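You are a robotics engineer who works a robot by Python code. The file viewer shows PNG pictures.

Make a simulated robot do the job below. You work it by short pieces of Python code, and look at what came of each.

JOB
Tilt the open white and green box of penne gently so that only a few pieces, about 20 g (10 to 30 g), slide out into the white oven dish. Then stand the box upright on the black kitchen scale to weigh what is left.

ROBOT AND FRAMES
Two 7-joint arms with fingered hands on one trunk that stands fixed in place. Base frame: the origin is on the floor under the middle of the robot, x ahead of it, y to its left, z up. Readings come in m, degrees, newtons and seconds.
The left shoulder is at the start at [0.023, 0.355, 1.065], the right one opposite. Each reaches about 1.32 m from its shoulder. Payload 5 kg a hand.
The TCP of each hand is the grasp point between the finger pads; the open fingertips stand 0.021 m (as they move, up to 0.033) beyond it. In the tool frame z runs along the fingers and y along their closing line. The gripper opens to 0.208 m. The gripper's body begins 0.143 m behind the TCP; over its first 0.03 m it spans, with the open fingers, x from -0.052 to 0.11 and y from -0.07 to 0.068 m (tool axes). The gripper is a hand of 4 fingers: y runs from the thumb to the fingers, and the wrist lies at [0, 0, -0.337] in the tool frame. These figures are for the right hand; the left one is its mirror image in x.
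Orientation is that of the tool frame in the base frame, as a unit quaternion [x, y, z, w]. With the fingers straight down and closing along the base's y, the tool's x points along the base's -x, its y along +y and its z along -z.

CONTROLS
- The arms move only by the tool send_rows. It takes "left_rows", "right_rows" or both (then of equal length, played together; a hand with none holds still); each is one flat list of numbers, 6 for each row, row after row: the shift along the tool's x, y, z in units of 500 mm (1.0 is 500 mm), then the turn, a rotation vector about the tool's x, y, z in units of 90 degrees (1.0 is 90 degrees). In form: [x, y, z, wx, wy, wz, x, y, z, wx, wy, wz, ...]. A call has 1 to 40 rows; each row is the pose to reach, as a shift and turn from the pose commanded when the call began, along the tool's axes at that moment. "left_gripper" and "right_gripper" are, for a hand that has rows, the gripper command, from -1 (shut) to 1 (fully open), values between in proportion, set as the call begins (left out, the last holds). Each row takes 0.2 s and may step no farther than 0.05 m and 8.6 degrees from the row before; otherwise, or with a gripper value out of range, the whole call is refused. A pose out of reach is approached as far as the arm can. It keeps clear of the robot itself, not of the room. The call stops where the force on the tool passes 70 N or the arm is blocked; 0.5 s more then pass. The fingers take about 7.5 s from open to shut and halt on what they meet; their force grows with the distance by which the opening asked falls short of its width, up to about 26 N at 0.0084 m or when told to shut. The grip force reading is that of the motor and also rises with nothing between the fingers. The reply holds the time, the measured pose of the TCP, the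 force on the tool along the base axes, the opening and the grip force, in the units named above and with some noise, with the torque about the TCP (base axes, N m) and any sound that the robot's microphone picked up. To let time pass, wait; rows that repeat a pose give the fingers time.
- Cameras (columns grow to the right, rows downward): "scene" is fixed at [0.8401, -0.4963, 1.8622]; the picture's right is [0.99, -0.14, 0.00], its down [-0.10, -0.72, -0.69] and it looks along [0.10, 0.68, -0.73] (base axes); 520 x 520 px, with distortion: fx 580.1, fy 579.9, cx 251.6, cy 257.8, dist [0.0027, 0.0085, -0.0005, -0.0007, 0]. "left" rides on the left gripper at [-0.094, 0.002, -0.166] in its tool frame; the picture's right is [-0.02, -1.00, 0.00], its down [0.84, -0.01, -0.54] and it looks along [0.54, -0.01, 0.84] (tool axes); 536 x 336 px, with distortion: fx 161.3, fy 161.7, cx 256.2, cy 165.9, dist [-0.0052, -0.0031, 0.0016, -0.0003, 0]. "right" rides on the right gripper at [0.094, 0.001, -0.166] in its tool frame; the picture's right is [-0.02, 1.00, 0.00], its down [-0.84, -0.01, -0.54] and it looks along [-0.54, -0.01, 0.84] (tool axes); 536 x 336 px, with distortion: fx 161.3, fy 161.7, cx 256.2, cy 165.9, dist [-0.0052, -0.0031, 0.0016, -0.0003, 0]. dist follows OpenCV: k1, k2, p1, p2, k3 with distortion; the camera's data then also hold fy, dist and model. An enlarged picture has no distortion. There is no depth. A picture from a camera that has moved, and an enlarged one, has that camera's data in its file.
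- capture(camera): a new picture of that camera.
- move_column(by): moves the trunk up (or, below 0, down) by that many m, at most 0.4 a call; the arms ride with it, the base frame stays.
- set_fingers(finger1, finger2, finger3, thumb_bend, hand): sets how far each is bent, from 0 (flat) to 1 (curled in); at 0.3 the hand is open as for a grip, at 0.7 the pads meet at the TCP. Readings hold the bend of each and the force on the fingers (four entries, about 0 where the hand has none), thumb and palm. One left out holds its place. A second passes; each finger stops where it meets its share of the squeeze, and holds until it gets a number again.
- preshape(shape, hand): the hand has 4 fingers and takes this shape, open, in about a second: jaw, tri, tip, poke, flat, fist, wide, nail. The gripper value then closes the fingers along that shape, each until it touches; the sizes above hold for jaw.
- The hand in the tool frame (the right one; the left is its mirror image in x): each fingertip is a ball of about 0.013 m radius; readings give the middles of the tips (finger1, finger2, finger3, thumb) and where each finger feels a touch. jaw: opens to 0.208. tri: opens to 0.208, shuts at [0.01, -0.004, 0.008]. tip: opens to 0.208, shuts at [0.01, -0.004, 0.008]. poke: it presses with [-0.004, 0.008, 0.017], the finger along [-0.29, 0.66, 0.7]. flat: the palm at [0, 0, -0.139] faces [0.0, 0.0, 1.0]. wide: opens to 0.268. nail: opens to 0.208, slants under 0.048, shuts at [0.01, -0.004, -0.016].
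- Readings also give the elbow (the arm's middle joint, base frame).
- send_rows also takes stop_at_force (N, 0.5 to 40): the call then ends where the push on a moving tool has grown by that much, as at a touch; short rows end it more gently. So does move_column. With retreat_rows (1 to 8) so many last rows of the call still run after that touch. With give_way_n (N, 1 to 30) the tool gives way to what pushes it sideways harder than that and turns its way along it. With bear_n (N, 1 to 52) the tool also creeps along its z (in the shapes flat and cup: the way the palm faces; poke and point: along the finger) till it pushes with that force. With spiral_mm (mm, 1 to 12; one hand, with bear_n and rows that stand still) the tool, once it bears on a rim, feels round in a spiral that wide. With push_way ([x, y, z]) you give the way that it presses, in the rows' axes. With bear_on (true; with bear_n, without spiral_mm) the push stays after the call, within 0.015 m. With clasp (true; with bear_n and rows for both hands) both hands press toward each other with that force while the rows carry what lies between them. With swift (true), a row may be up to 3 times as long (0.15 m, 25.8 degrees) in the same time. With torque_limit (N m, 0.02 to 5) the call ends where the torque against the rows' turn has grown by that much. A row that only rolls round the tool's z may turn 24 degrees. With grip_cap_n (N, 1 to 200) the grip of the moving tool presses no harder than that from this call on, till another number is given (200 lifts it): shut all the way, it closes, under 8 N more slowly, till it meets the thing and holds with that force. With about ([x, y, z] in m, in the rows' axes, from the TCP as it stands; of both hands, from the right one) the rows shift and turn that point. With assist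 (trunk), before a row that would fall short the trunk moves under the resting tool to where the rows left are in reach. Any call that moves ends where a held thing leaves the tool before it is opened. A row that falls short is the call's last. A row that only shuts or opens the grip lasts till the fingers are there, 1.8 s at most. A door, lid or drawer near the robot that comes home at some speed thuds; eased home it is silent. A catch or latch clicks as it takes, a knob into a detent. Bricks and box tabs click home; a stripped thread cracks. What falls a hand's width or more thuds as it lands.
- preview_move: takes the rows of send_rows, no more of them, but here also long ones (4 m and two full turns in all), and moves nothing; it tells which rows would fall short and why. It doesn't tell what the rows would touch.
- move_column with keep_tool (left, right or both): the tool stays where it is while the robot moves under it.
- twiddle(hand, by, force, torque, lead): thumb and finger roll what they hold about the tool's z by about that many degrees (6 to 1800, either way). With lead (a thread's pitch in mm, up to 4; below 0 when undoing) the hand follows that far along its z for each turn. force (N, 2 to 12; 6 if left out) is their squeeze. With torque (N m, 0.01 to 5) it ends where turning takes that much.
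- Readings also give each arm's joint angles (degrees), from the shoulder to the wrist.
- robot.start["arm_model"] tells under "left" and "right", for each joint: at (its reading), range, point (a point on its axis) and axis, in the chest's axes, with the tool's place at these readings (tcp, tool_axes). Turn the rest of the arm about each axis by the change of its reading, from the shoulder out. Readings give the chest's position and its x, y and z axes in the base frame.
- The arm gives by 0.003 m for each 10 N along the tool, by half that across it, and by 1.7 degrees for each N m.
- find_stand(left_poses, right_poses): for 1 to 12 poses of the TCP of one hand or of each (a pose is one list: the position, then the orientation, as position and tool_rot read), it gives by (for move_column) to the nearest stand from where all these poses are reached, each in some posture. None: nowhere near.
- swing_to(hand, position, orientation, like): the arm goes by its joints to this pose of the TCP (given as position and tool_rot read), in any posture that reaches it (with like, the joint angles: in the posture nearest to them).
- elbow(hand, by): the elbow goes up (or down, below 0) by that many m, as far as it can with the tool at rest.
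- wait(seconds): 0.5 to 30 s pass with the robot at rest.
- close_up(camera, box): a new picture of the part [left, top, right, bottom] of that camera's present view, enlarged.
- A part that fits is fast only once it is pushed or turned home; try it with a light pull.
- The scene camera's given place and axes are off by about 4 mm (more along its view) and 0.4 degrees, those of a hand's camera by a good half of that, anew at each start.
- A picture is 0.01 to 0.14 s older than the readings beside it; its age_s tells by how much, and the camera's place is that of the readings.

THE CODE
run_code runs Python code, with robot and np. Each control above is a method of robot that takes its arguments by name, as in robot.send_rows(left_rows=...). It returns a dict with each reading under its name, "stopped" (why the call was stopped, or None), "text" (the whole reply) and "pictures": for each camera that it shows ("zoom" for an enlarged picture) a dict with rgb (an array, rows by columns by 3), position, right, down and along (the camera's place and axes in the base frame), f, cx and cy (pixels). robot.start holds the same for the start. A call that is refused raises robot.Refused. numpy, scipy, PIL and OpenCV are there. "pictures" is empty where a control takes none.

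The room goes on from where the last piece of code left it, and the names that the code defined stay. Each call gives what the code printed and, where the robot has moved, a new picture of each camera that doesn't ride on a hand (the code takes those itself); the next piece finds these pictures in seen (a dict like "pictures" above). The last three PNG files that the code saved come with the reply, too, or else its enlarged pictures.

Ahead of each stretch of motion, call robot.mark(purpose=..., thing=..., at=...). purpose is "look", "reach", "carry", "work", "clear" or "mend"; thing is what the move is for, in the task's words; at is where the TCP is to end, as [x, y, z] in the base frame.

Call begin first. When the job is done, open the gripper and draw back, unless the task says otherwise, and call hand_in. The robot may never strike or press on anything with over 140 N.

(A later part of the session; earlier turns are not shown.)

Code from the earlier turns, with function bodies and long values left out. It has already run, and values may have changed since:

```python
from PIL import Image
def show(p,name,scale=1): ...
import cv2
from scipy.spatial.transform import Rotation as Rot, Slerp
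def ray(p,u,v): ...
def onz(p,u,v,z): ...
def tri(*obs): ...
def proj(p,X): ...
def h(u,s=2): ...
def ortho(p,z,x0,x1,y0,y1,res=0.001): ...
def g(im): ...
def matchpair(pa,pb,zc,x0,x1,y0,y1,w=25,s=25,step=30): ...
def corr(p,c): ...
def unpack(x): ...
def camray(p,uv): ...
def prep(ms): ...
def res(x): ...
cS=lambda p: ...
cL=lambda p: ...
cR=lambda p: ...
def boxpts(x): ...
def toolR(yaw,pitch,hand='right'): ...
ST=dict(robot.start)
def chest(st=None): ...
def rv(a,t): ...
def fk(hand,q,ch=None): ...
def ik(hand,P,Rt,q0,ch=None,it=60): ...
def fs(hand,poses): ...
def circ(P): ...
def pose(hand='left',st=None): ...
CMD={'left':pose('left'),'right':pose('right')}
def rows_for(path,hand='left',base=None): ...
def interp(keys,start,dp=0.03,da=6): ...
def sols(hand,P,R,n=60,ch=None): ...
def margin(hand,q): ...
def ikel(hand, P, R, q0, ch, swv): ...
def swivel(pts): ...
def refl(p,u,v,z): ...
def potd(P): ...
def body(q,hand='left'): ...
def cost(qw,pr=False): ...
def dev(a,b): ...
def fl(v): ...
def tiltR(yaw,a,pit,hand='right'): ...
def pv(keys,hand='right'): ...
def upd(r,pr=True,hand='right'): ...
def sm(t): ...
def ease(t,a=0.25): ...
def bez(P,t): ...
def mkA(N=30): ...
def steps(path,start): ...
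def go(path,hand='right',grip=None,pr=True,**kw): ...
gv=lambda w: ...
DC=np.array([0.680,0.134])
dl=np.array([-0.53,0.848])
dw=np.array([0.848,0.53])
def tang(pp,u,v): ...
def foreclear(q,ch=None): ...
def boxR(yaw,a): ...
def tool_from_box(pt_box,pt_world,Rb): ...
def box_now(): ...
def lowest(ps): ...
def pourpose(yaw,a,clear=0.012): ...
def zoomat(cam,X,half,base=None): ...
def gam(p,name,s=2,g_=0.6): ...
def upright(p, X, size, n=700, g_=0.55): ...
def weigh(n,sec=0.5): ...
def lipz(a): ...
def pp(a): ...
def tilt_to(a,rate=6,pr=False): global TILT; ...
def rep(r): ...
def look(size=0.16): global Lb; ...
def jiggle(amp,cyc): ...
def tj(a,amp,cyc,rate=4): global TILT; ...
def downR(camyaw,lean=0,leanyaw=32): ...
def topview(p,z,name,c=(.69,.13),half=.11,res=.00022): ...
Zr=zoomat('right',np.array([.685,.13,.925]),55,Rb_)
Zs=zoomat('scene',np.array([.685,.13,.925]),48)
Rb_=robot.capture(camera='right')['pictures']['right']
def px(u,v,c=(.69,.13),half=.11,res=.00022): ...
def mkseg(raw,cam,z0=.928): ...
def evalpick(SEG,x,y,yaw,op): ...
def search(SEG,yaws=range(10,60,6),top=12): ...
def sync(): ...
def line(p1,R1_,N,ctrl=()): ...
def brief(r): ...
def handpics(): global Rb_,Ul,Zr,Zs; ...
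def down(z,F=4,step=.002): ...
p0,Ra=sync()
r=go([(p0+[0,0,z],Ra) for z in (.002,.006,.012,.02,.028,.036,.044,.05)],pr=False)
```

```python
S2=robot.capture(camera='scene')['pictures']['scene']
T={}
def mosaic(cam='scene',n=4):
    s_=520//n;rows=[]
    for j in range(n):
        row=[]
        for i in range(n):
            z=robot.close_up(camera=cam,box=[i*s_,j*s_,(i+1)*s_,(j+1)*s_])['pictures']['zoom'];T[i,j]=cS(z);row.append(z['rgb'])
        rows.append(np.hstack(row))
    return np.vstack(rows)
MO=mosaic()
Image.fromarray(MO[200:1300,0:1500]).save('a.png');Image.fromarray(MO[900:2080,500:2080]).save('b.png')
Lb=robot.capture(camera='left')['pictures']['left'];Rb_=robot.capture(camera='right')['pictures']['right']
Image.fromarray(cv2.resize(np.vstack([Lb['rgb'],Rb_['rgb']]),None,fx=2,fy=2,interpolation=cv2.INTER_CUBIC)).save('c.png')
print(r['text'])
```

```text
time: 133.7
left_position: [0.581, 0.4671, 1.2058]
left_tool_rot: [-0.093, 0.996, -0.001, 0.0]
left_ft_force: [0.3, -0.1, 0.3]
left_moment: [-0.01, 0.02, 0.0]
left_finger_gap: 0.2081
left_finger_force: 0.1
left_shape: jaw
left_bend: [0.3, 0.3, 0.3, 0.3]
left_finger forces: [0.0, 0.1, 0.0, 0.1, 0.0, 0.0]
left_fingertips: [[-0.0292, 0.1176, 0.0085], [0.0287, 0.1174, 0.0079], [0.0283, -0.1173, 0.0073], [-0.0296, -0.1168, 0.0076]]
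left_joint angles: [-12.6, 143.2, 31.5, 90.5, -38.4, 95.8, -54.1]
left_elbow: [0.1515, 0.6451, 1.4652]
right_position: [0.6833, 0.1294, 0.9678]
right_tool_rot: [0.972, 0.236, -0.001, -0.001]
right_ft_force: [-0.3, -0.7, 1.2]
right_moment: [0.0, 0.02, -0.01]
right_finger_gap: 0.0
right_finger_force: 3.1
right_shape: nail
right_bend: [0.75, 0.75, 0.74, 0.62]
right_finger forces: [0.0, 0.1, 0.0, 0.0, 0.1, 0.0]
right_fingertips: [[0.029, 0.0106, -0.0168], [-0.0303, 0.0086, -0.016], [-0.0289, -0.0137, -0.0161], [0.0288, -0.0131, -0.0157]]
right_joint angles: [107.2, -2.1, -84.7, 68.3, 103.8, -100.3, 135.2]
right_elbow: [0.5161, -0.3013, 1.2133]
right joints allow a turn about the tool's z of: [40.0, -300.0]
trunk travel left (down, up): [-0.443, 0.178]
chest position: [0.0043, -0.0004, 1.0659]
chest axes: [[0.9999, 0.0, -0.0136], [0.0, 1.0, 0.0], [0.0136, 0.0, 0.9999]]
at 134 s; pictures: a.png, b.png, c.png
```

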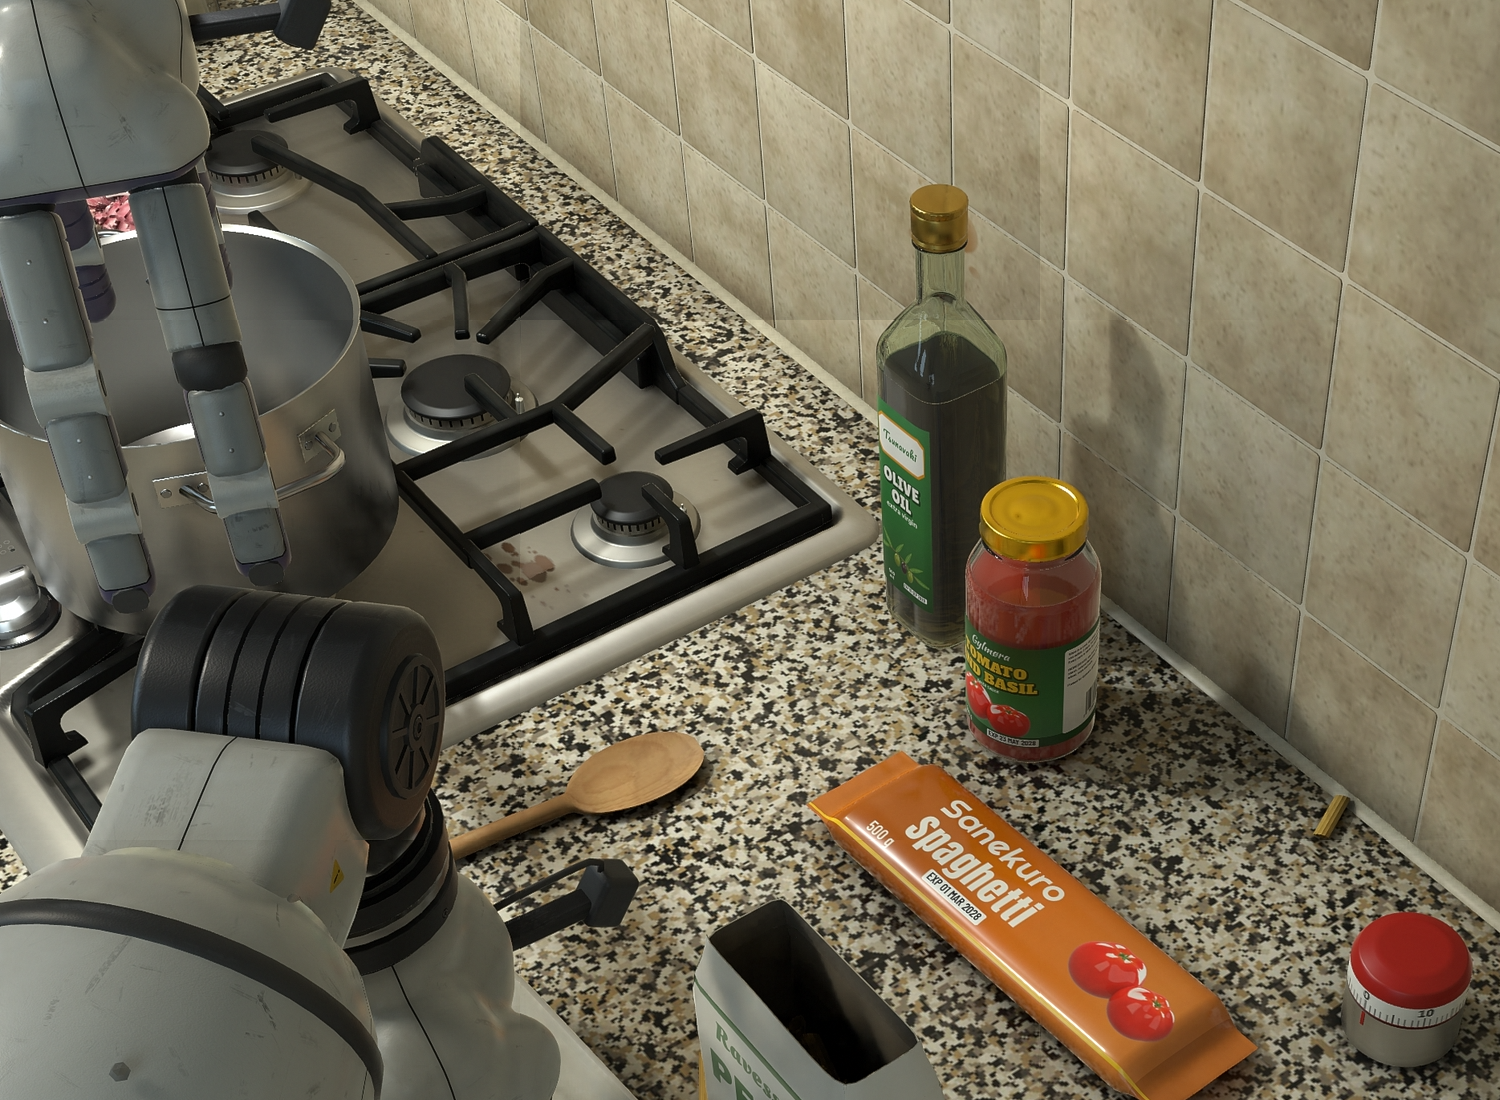

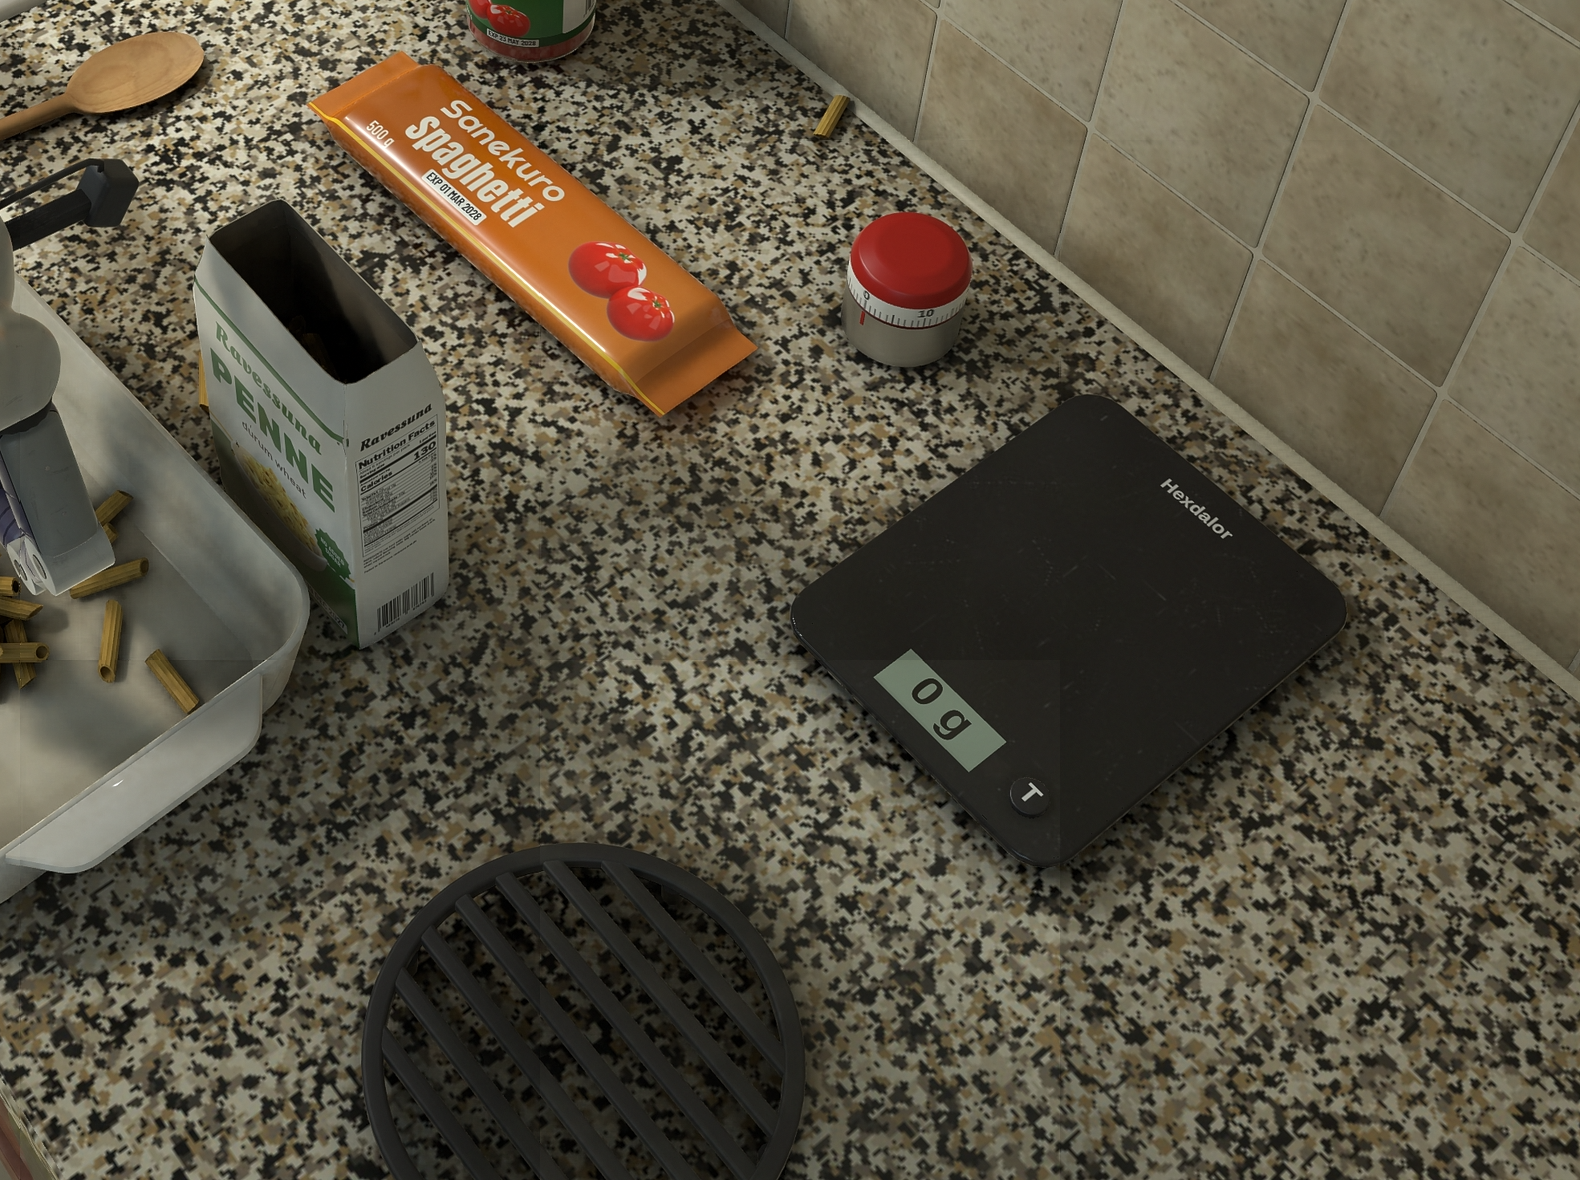

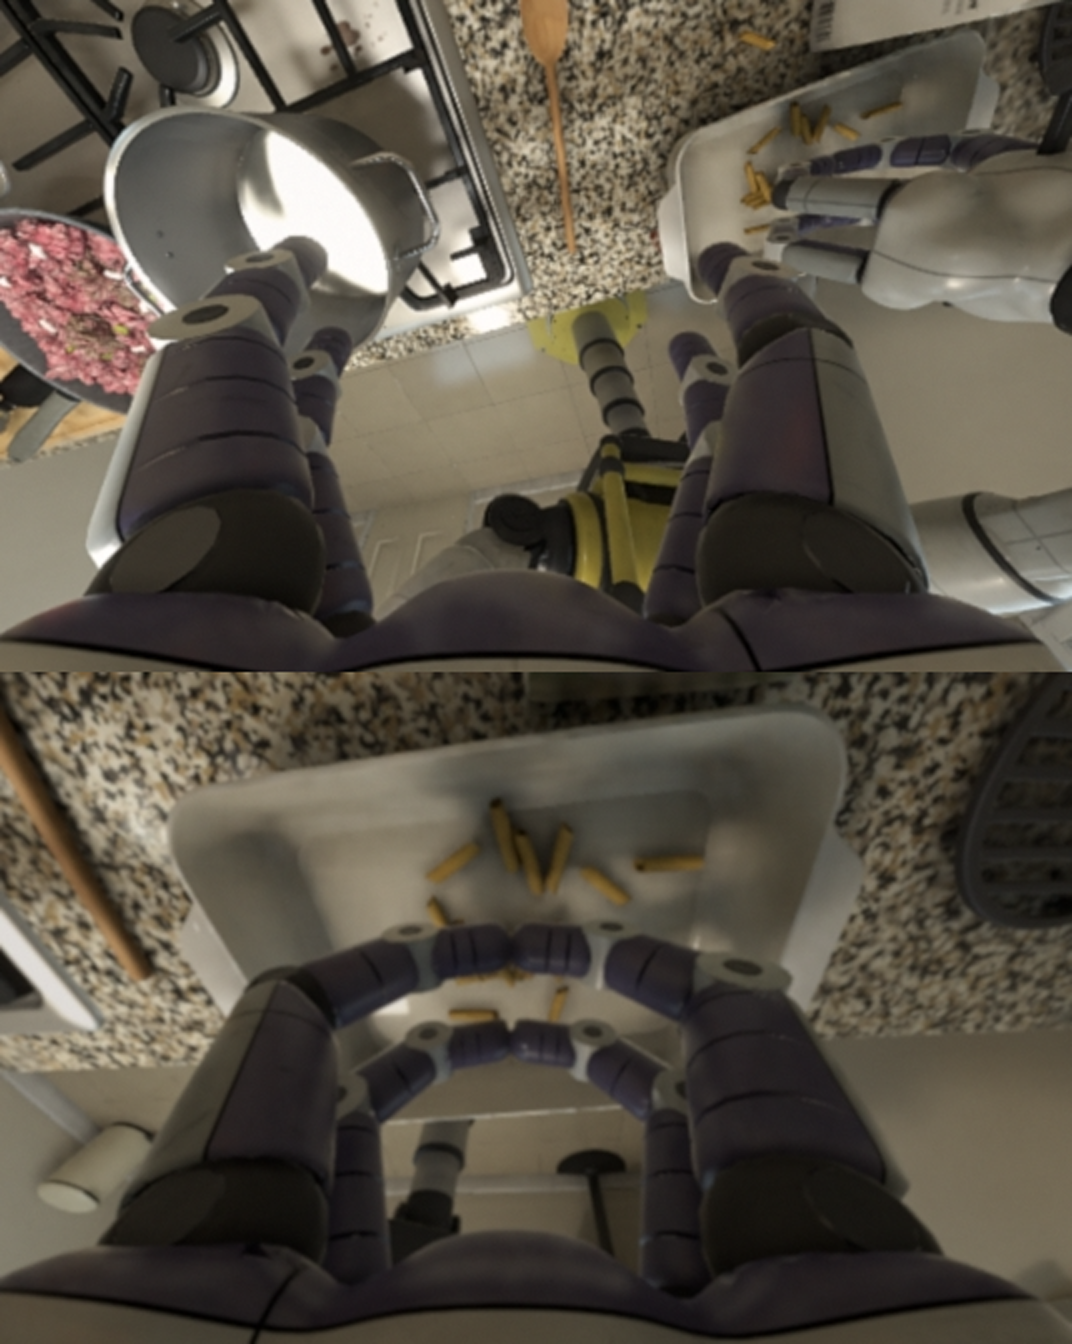

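```python
Zf=cR(robot.close_up(camera='right',box=[210,120,300,200])['pictures']['zoom']);gam(Zf,'a',2,.6)
Zf2=cR(robot.close_up(camera='right',box=[225,160,285,197])['pictures']['zoom']);gam(Zf2,'b',2,.6)
p,R=pose('right');tp=R.apply(ST['right_fingertips'])+p
print(proj(Zf,tp)*2,proj(Zf2,tp)*2,Zf2['f'],[np.linalg.norm(t-Zf2['position']) for t in tp])
show(robot.close_up(camera='left',box=[150,130,380,270])['pictures']['zoom'],'c',2)
```

```text
[[630.5332 154.4337]
 [609.5615 541.3469]
 [452.7128 535.6248]
 [431.3311 155.1718]] [[ 739.1618 -379.6946]
 [ 694.133   451.0547]
 [ 357.3599  438.7686]
 [ 311.4509 -378.1097]] 1439.0 [np.float64(0.1611293059026792), np.float64(0.19261934849296006), np.float64(0.19226760984135152), np.float64(0.16279350920754235)]
at 134 s; pictures: a.png, b.png, c.png
```

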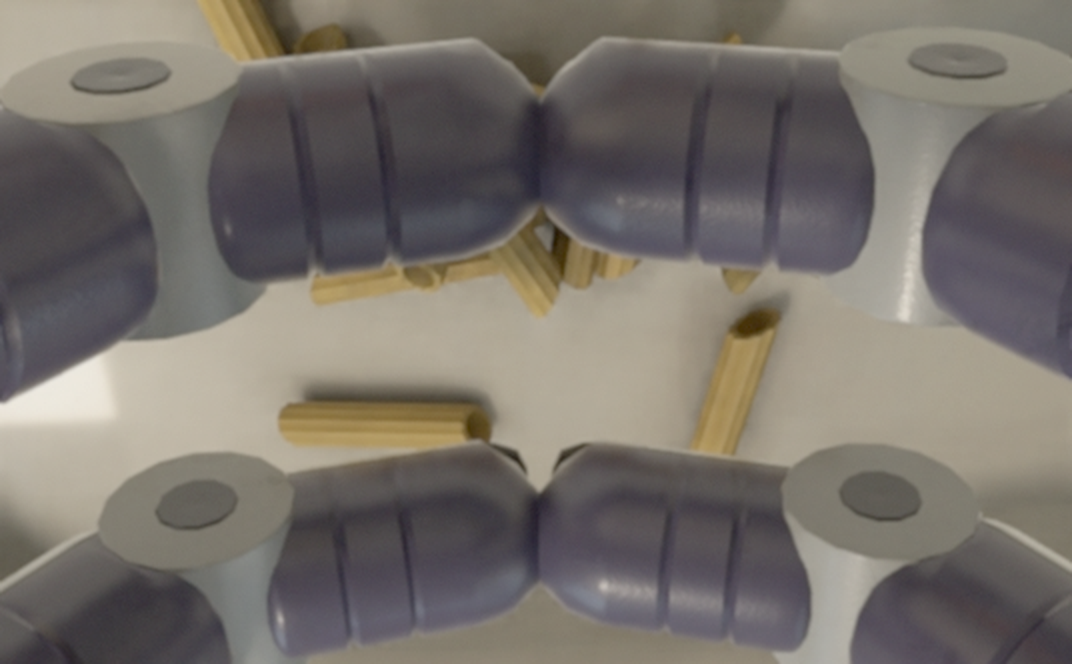

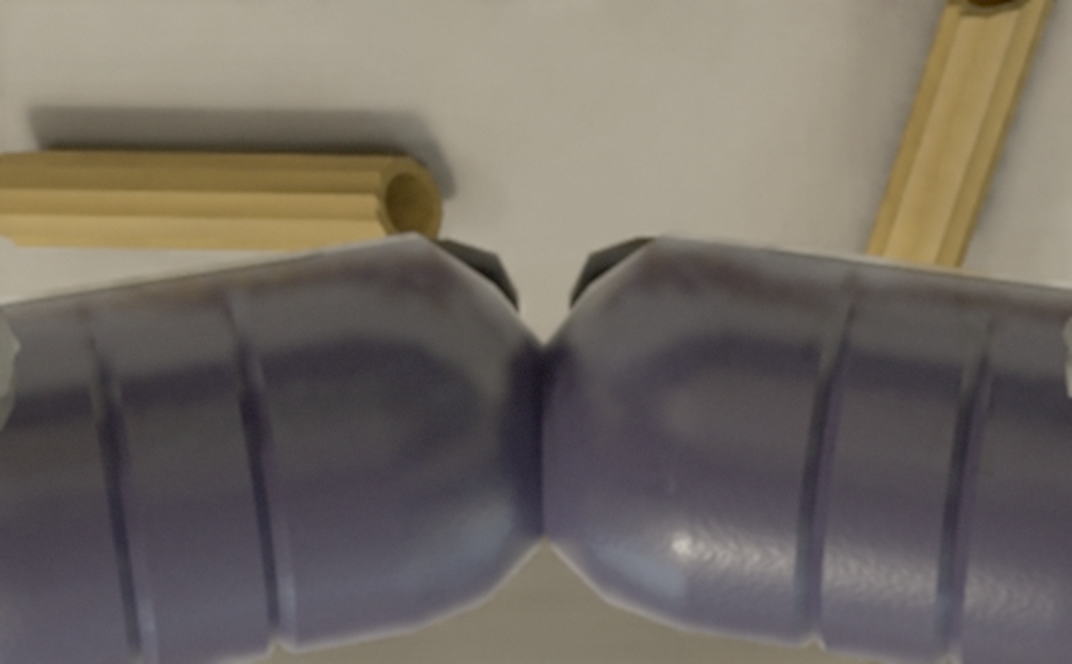

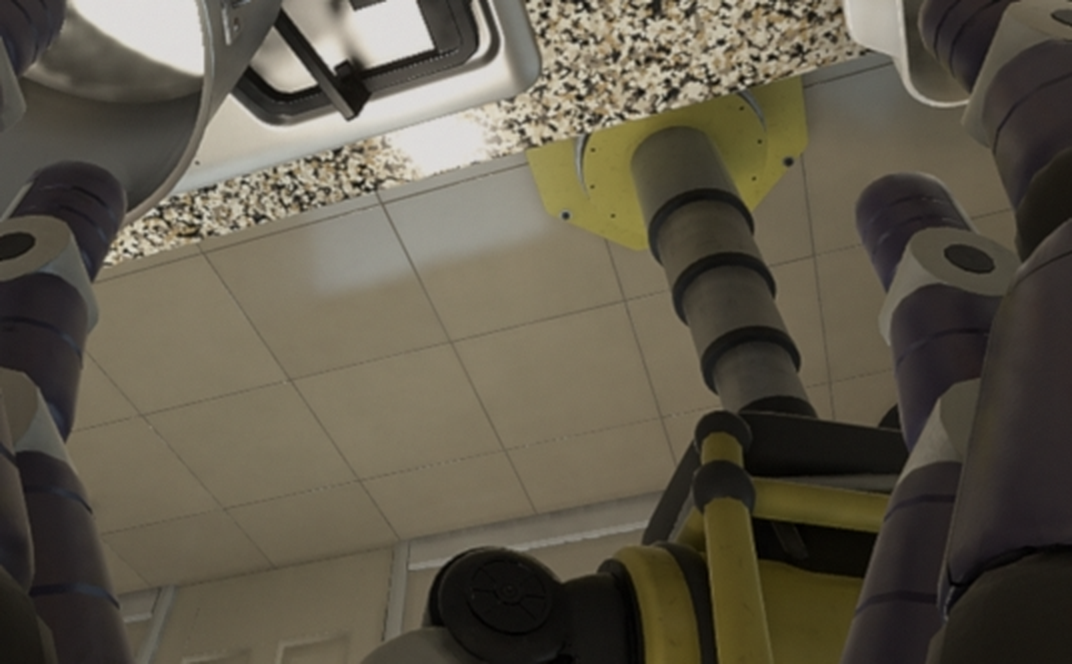

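```python
def ontoolx(pic,u,v,x):
    o,d=ray(pic,u,v);p,R=pose('right');o=R.inv().apply(o-p);d=R.inv().apply(d);return o+d*(x-o[0])/d[0]
print('nail',ontoolx(Zf2,h(518),h(303),-.029),ontoolx(Zf2,h(571),h(300),-.029),ontoolx(Zf2,h(498),h(255),-.0235))
print('distal joint',ontoolx(Zf,h(197),h(503),-.0145),ontoolx(Zf,h(880),h(495),-.0145),ontoolx(Zf,h(120),h(75),.0435),ontoolx(Zf,h(957),h(60),.0435))
robot.mark(purpose='mend',thing='surplus penne',at=[.66,.115,1.03])
r=go(line(np.array([.66,.115,1.03]),downR(30),8),pr=False,grip=gv(.03),grip_cap_n=200);brief(r)
Rb_=robot.capture(camera='right')['pictures']['right'];show(Rb_,'R1',2)
Zr=zoomat('right',np.array([.695,.12,.925]),72,Rb_);topview(Zr,.925,'a',c=(.70,.12),half=.12,res=.00024)
Zl=zoomat('left',np.array([.69,.12,.925]),56);topview(Zl,.925,'b',c=(.70,.12),half=.12,res=.00024);
```

```text
nail [-0.029  -0.0034 -0.0009] [-0.029   0.0004 -0.0006] [-0.0235 -0.0046 -0.0028]
distal joint [-0.0145 -0.0456 -0.0266] [-0.0145  0.043  -0.0264] [ 0.0435 -0.0444 -0.0277] [ 0.0435  0.0443 -0.0269]
t 135.6 stop None p [0.6605, 0.1152, 1.03] F [-0.4, 0.6, 0.5] gap 0.0275 ff [0.0, 0.0, 0.0, 0.1, 0.1, 0.1] tips [[0.0292, 0.0279, -0.0149], [-0.0293, 0.0285, -0.0166], [-0.0286, -0.0279, -0.016], [0.0287, -0.028, -0.0151]] touch None q [110.9, -0.8, -82.1, 69.7, 106.6, -103.7, 134.0] []
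at 136 s; pictures: scene, R1.png, a.png, b.png
```

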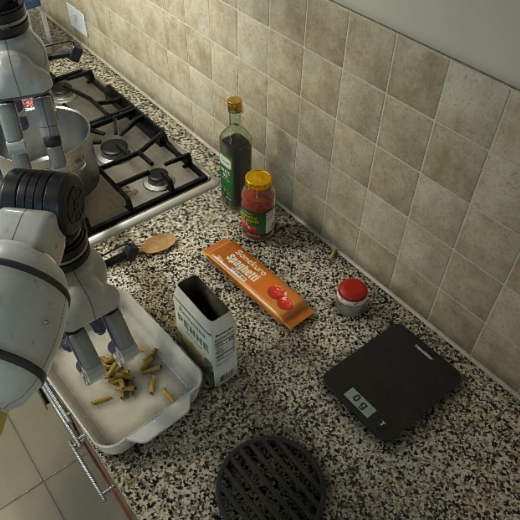

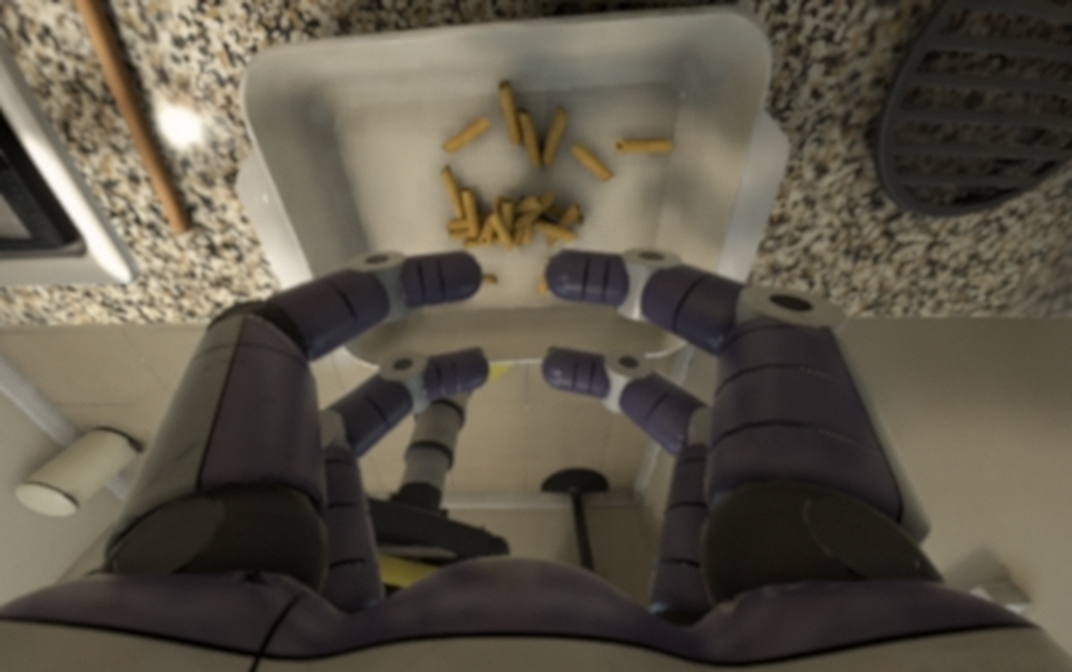

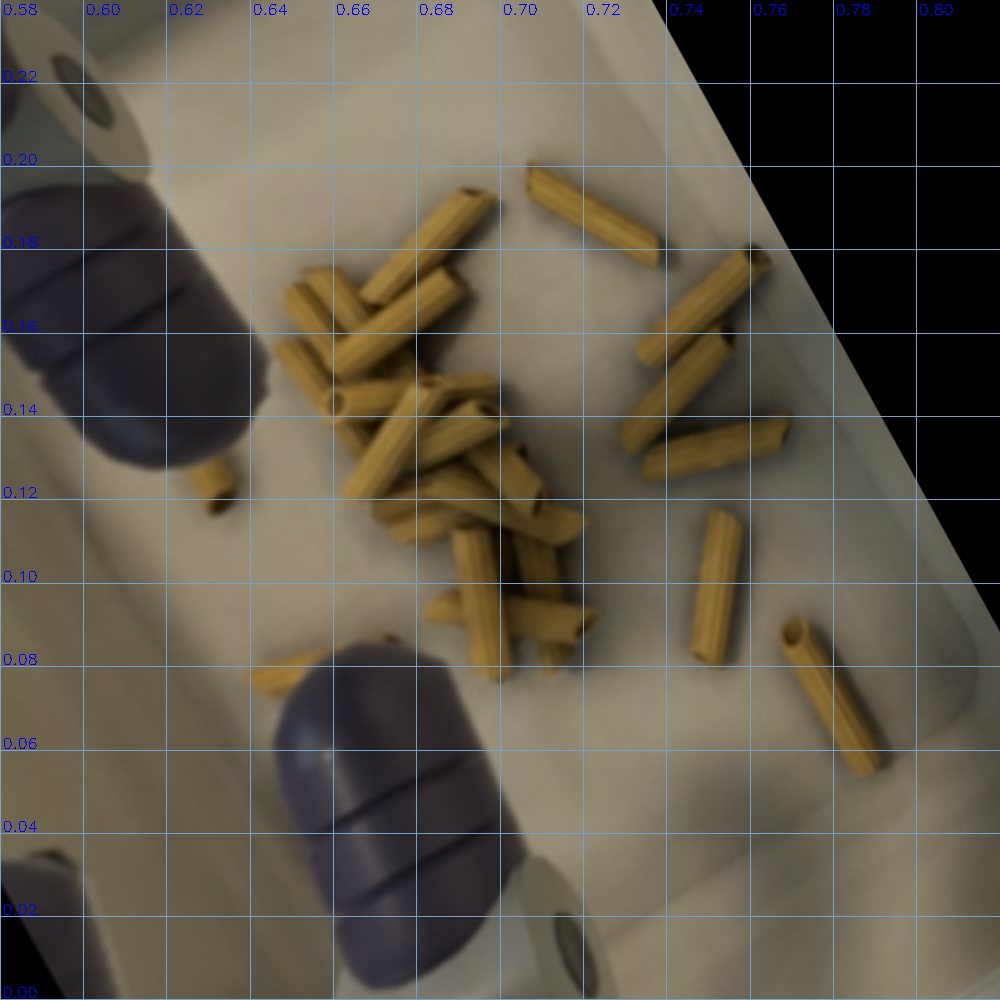

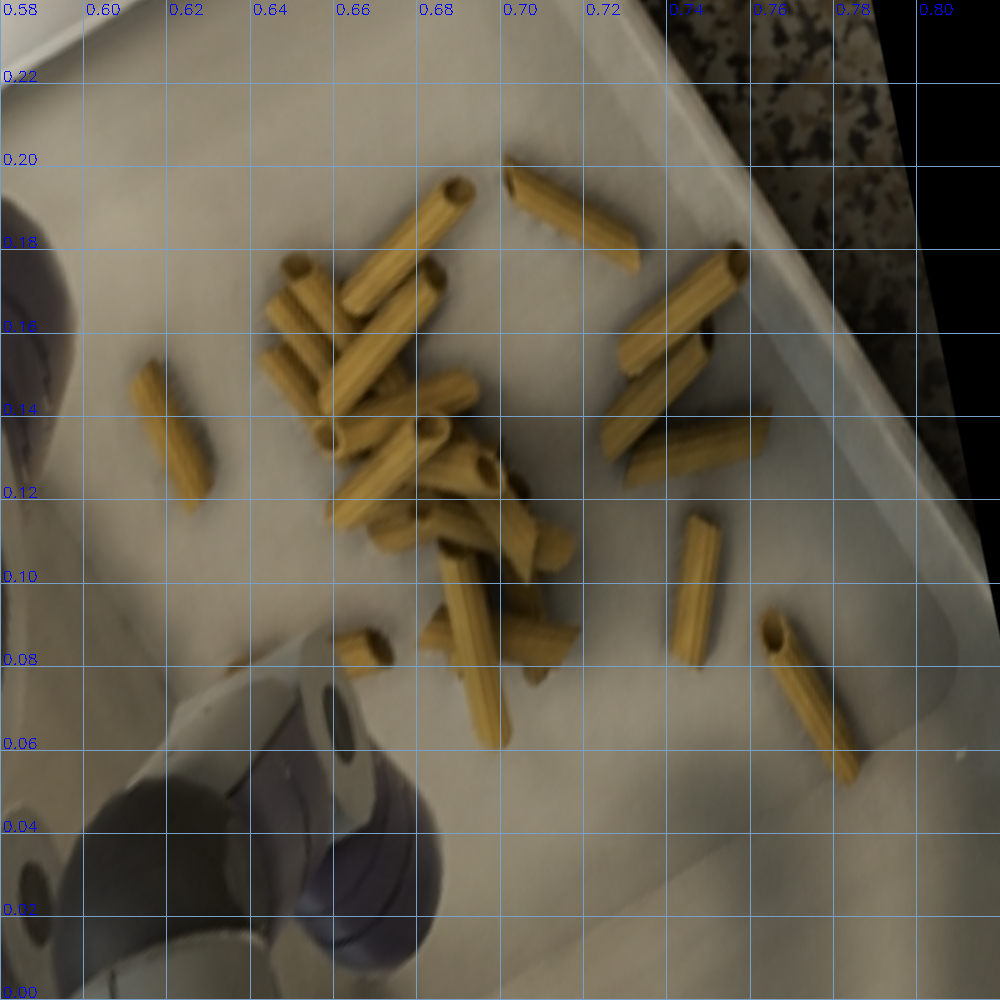

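```python
def px2(u,v): return px(u,v,(.70,.12),.12,.00024)
def mkseg(raw,cam,z0=.925):
    S={}
    for k,(a,b,c,d,h1,h2) in raw.items():
        E=[]
        for (u,v,hh) in((a,b,h1),(c,d,h2)):
            P=px2(u,v);P=P+(cam[:2]-P)*(hh/1000)/(cam[2]-z0);E.append([*P,0.004+hh/1000])
        S[k]=np.linspace(E[0],E[1],11)
    return S
raw={'A':(163,365,220,505,0,0),'C':(255,685,400,648,0,0),'P':(530,180,657,252,0,0),'D':(642,355,762,257,0,3),'E':(627,440,725,335,0,0),'F':(645,465,788,432,0,0),'G':(726,515,708,660,0,0),'O':(792,625,870,770,0,0),
'R':(370,300,485,197,0,0),'Q':(330,367,458,280,10,4),'U':(315,272,420,385,0,0),'S':(292,290,390,400,0,0),'T':(283,347,375,460,0,0),'N':(330,403,497,388,10,2),'a':(350,495,432,385,4,14),'b':(385,470,500,415,5,16),'c':(470,420,540,505,6,18),'d':(432,487,585,530,9,6),'e':(375,510,520,455,0,0),'f':(395,535,540,490,0,0),'g':(470,530,492,678,8,18),'h':(428,608,592,622,7,7),'i':(528,520,555,670,0,0),'j':(475,520,480,675,0,0)}
SEG=mkseg(raw,Zr['position'])
PROF=np.array([[.004,0],[.029,.008],[.042,.012],[.052,.02],[.08,.05],[.088,.065]])
def wallclear(x,y,yaw,op):
    ex=np.array([np.cos(np.radians(yaw)),np.sin(np.radians(yaw))]);ey=np.array([ex[1],-ex[0]]);m=1
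    for yy,hh in PROF[:5]:
        for sx in(-1,1):
            for sy in(-1,1):
                P=np.array([x,y])+sx*.044*ex+sy*(yy+op/2)*ey-DC
                inset=np.interp(hh,[0,.008,.02,.05],[.026,.014,.009,.003])
                m=min(m,.105-inset-abs(P@dw),.148-inset-abs(P@dl))
    return m
def evalpick(SEG,x,y,yaw,op):
    P=np.array(list(SEG.values()));ex=np.array([np.cos(np.radians(yaw)),np.sin(np.radians(yaw))]);ey=np.array([ex[1],-ex[0]])
    a=(P[...,:2]-[x,y])@ex;b=(P[...,:2]-[x,y])@ey;hh=P[...,2];names=list(SEG)
    ang=np.degrees(np.arctan2(np.abs(b[:,-1]-b[:,0]),np.abs(a[:,-1]-a[:,0])))
    got=[];ok=np.zeros(len(P),bool);q_=0
    for sg in(1,-1):
        m=(np.abs(a[:,5]-sg*.029)<.006)&(np.abs(b[:,5])+.008*np.tan(np.radians(np.minimum(ang,80)))<op/2-.001)&(hh.max(1)<.009)&(ang<25)
        if m.sum()==1: ok|=m;i=np.argmax(m);got.append((names[i],sg));q_+=abs(a[i,5]-sg*.029)*40+abs(b[i,5])*20+ang[i]/100
    lane=np.abs(np.abs(a)-.029)
    under=np.interp(np.abs(b)-op/2,PROF[:,0],PROF[:,1])
    pen=np.minimum(hh+.004-under,.0165-lane).max(1);pen[ok]=0
    return np.maximum(pen,0),got,q_
def search(SEG,yaws=range(-40,140,5),top=12,ops=(.012,.02)):
    out=[];names=list(SEG)
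    for k,sg_ in SEG.items():
        if sg_[:,2].max()>=.009: continue
        best=None
        for yaw in yaws:
            ex=np.array([np.cos(np.radians(yaw)),np.sin(np.radians(yaw))]);ey=np.array([ex[1],-ex[0]])
            d=sg_[-1,:2]-sg_[0,:2]
            if abs(d@ex)/np.linalg.norm(d)<.9: continue
            for op in ops:
              for sg in(1,-1):
                for da in(-.004,0,.004):
                  for db in(-.004,-.002,0,.002,.004):
                    x,y=sg_[5,:2]-(sg*.029+da)*ex+db*ey
                    wc=wallclear(x,y,yaw,op)
                    if wc<-.004: continue
                    pen,got,q_=evalpick(SEG,x,y,yaw,op)
                    if not got: continue
                    sc=len(got)-pen.sum()*100-q_+min(wc,0)*100
                    if best is None or sc>best[0]: best=(sc,x,y,yaw,op,wc,got,{names[i]:round(float(v),4) for i,v in enumerate(pen) if v>0})
        if best: out.append(best)
    out.sort(key=lambda t:-t[0])
    for o in out[:top]: print([float(np.round(v,4)) for v in o[:6]],o[6:])
    return out
o=search(SEG)
Zl2=zoomat('left',np.array([.83,.26,.92]),28);show(Zl2,'a',2)
Zw=cS(robot.close_up(camera='scene',box=[290,210,378,298])['pictures']['zoom']);show(Zw,'b',2)
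```

```text
[-2.1567, 0.6609, 0.1674, 40.0, 0.012, 0.0153] ([('R', 1)], {'A': 0.0039, 'Q': 0.0104, 'T': 0.0045, 'N': 0.0015, 'a': 0.0056, 'b': 0.0031})
[-2.4212, 0.6509, 0.1893, 125.0, 0.012, 0.0092] ([('U', -1)], {'R': 0.008, 'Q': 0.0089, 'S': 0.008, 'T': 0.0048, 'N': 0.0017})
[-2.5104, 0.6396, 0.1819, 125.0, 0.012, 0.005] ([('S', -1)], {'A': 0.0001, 'R': 0.0061, 'Q': 0.0084, 'U': 0.008, 'T': 0.008, 'N': 0.0013})
[-3.0314, 0.7213, 0.0702, 105.0, 0.012, 0.001] ([('i', 1)], {'G': 0.0002, 'd': 0.0033, 'g': 0.0153, 'h': 0.0147, 'j': 0.0057})
[-3.7081, 0.6916, 0.08, 0.0, 0.012, -0.0032] ([('C', -1)], {'a': 0.0023, 'b': 0.0012, 'c': 0.0077, 'd': 0.0064, 'f': 0.0011, 'h': 0.0142, 'i': 0.008})
[-3.7725, 0.6446, 0.1636, 125.0, 0.012, -0.0005] ([('T', -1)], {'A': 0.0009, 'Q': 0.007, 'U': 0.0053, 'S': 0.0076, 'N': 0.0157, 'a': 0.0087})
[-4.3013, 0.7085, 0.0667, 115.0, 0.012, -0.0002] ([('j', 1)], {'C': 0.0042, 'd': 0.0072, 'g': 0.0152, 'h': 0.015, 'i': 0.0073})
[-7.5196, 0.725, 0.1188, 55.0, 0.012, -0.0022] ([('E', 1)], {'D': 0.0072, 'F': 0.008, 'G': 0.0023, 'a': 0.0027, 'b': 0.004, 'd': 0.0055, 'e': 0.001, 'f': 0.0037, 'g': 0.0155, 'h': 0.015, 'i': 0.008, 'j': 0.0073})
[-8.9565, 0.7249, 0.1134, 35.0, 0.012, 0.0073] ([('F', 1)], {'D': 0.0027, 'E': 0.0065, 'G': 0.0066, 'a': 0.0071, 'b': 0.0082, 'd': 0.0108, 'e': 0.0021, 'f': 0.005, 'g': 0.0159, 'h': 0.015, 'i': 0.008, 'j': 0.008})
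[-10.5671, 0.6614, 0.1046, 15.0, 0.012, 0.0026] ([('f', 1)], {'A': 0.0044, 'C': 0.0039, 'Q': 0.0046, 'S': 0.0, 'T': 0.0023, 'N': 0.0074, 'a': 0.0131, 'b': 0.0137, 'c': 0.005, 'd': 0.0161, 'e': 0.0075, 'g': 0.0128, 'h': 0.0127, 'i': 0.0014, 'j': 0.008})
[-11.2046, 0.6566, 0.1118, 15.0, 0.012, 0.0024] ([('e', 1)], {'A': 0.0071, 'C': 0.0013, 'Q': 0.0073, 'U': 0.0021, 'S': 0.0027, 'T': 0.0051, 'N': 0.01, 'a': 0.0152, 'b': 0.0154, 'c': 0.0022, 'd': 0.0142, 'f': 0.008, 'g': 0.01, 'h': 0.0105, 'j': 0.008})
at 136 s; pictures: a.png, b.png
```

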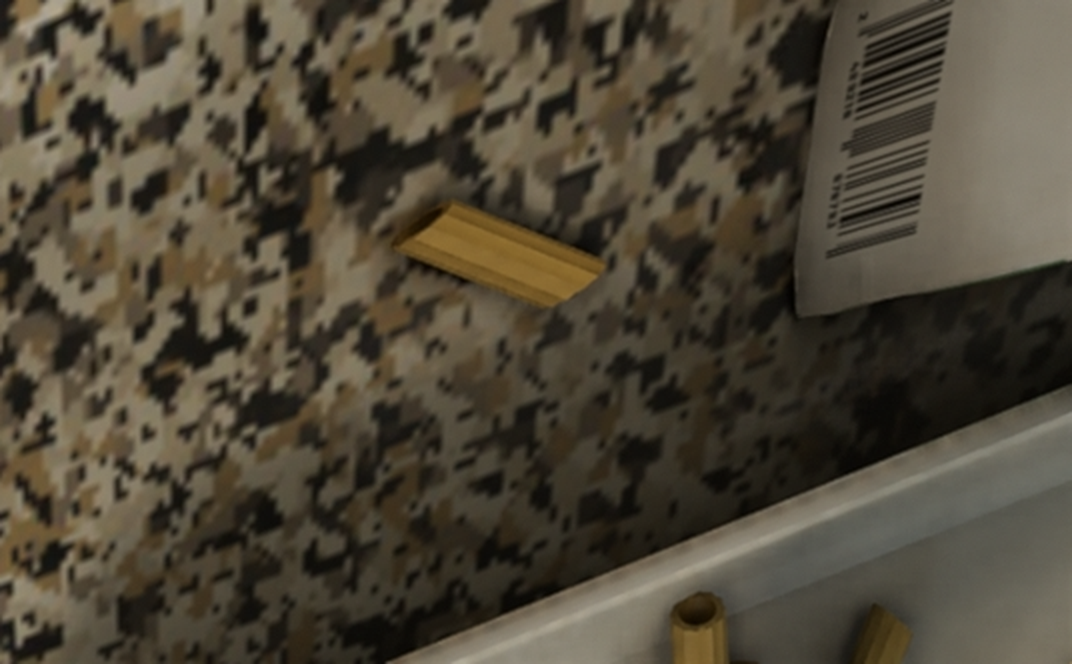

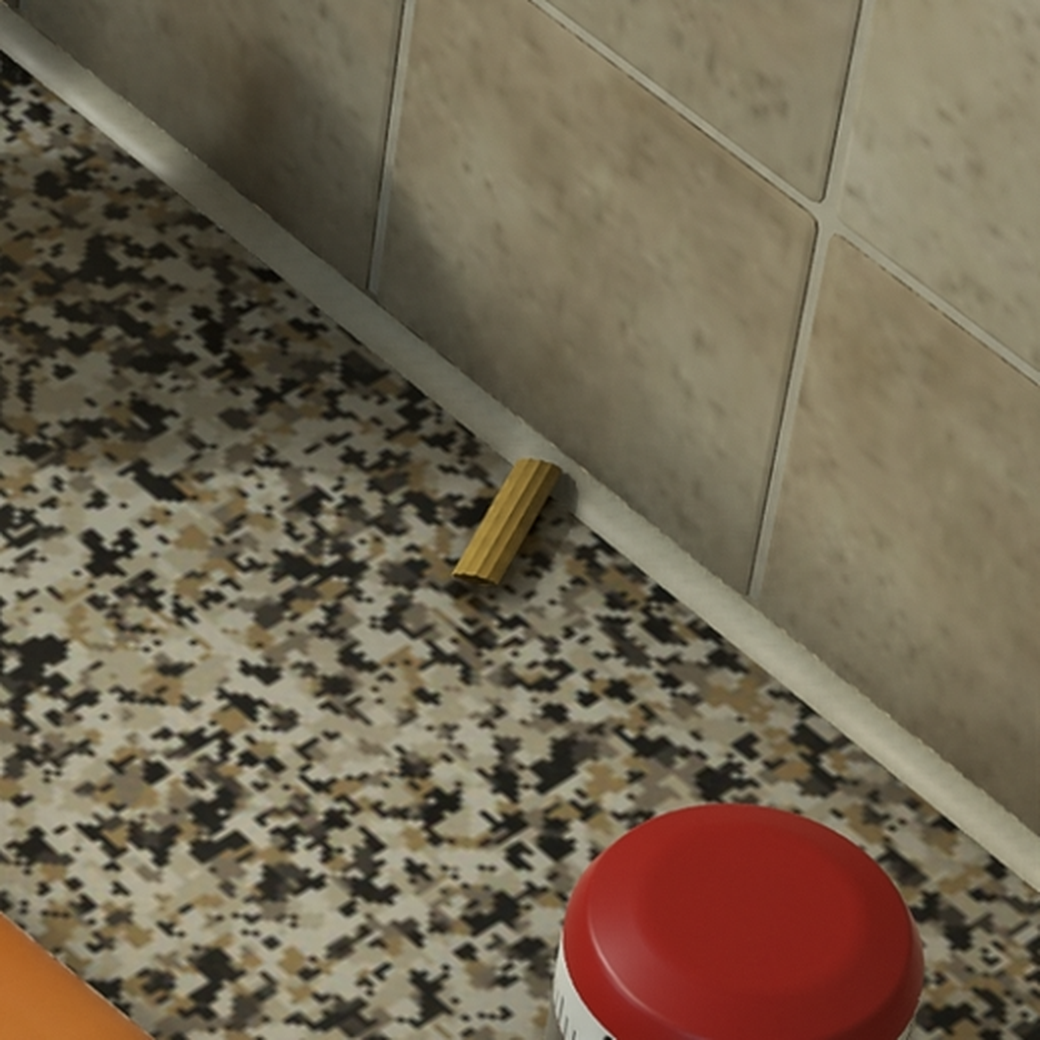

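```python
print(SEG['R'][5],SEG['R'][-1]-SEG['R'][0])
yaw=41;ex=np.array([np.cos(np.radians(yaw)),np.sin(np.radians(yaw))])
xy=SEG['R'][5,:2]-.028*ex+np.array([-ex[1],ex[0]])*.002
robot.mark(purpose='mend',thing='surplus penne',at=[*fl(xy),.918])
r=go(line(np.array([*xy,.945]),downR(yaw),10,ctrl=[np.array([*xy,1.0])]),pr=False,grip=gv(.013));brief(r)
handpics()
```

```text
[0.6826 0.1804 0.004 ] [0.0276 0.0247 0.    ]
t 138.1 stop None p [0.6598, 0.1624, 0.9444] F [0.0, 0.4, 0.3] gap 0.0123 ff [0.0, 0.0, 0.1, 0.0, 0.1, 0.0] tips [[0.0287, 0.0191, -0.0163], [-0.0287, 0.0191, -0.0162], [-0.0294, -0.0189, -0.0161], [0.0287, -0.0192, -0.0156]] touch None q [105.7, -4.9, -84.6, 69.0, 102.6, -99.5, 124.8] []
at 138 s; pictures: scene, R1.png, a.png
```

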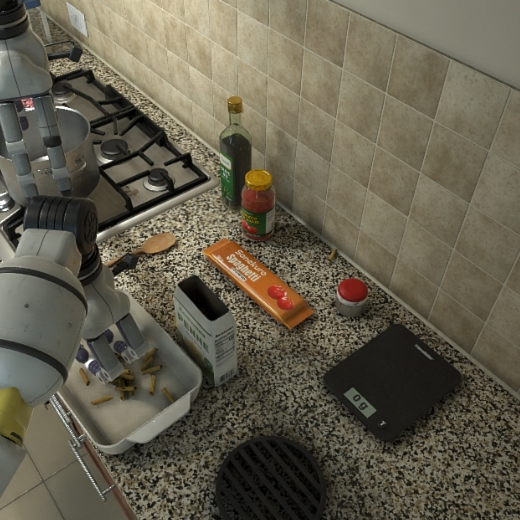

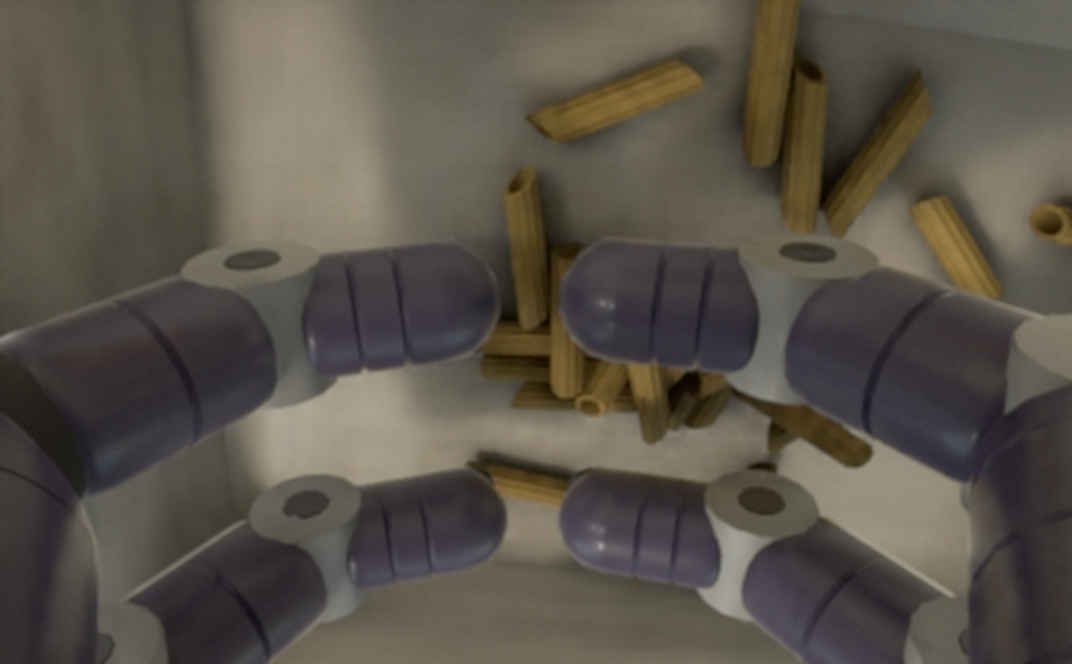

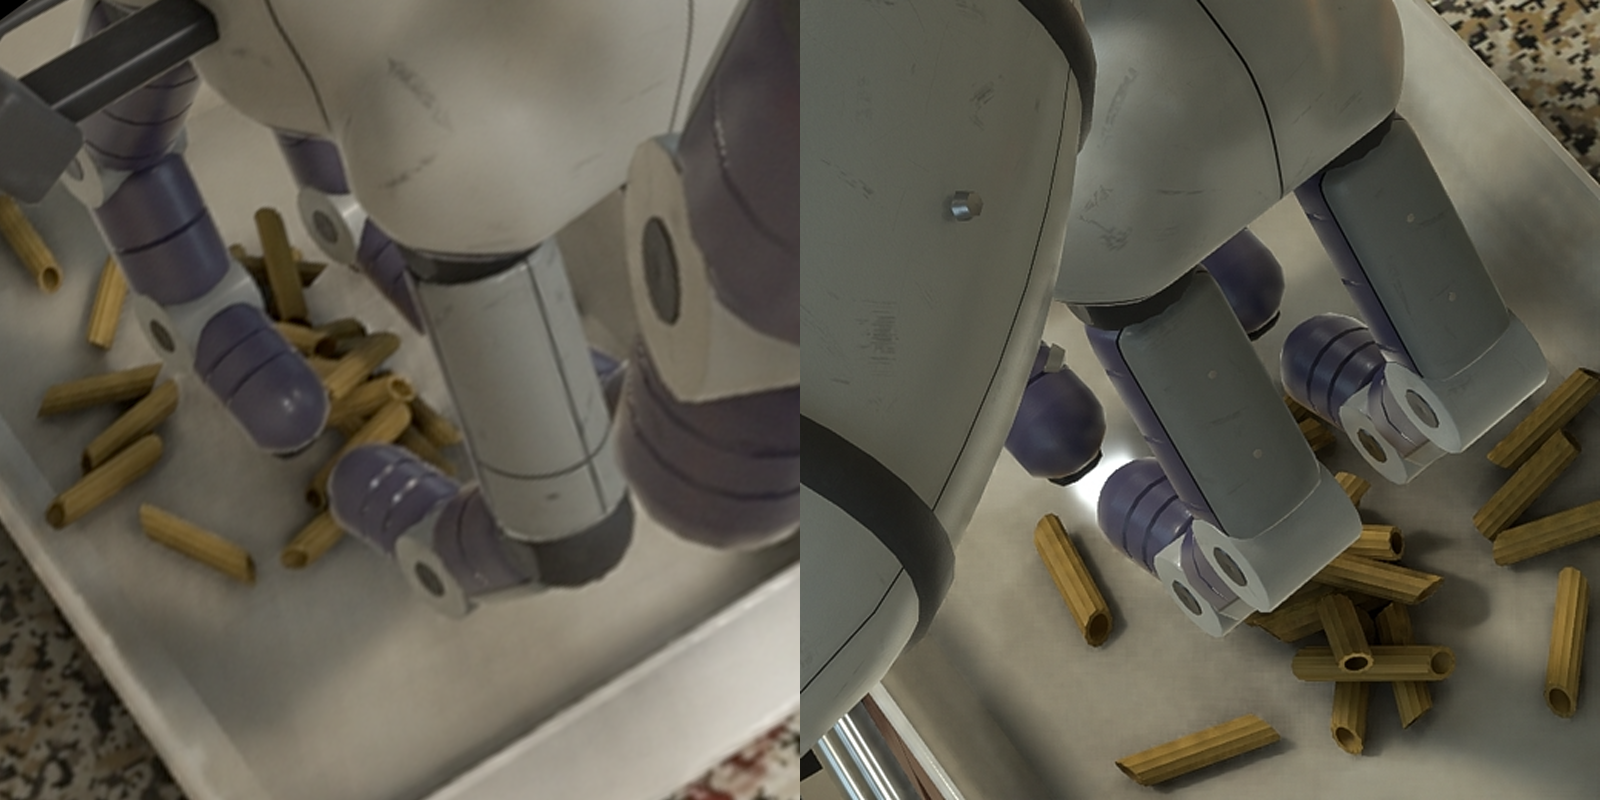

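```python
def intool(pic,u,v,z):
    p,R=pose('right');P=onz(pic,h(u),h(v),z);return R.inv().apply(P-p)[:2].round(4)
print('R',intool(Zr,521,175,.924),intool(Zr,536,325,.924),'Q',intool(Zr,568,245,.926),intool(Zr,567,395,.934),'T',intool(Zr,515,397,.924),'A',intool(Zr,475,470,.924))
p0,Ra=sync();p1=p0+Ra.apply([.003,-.004,0]);p1[2]=.936
r=go(line(p1,Ra,3),pr=False)
down(.915,3,.0015);handpics()
```

```text
R [ 0.0477 -0.0006] [0.0084 0.0028] Q [0.031  0.0109] [-0.0075  0.0109] T [-0.0137 -0.0033] A [-0.039  -0.0159]
t 142.5 stop stopped in row 15 (right hand): the force on the tool changed by as much as was asked; the commanded pose now lies on the row's line, as far along as the tool got p [0.6585, 0.1677, 0.9171] F [0.2, 0.0, 1.5] gap 0.0127 ff [0.1, 0.0, 0.1, 0.0, 0.0, 0.0] tips [[0.0287, 0.0191, -0.0163], [-0.0287, 0.0191, -0.0162], [-0.0294, -0.0189, -0.0161], [0.0297, -0.0189, -0.0162]] touch None q [104.3, -5.0, -85.7, 69.9, 101.6, -97.8, 125.3] ["stopped in row 15 (right hand): the force on the tool changed by as much as was asked; the commanded pose now lies on the row's line, as far along as the tool got"]
at 146 s; pictures: scene, R1.png, a.png
```

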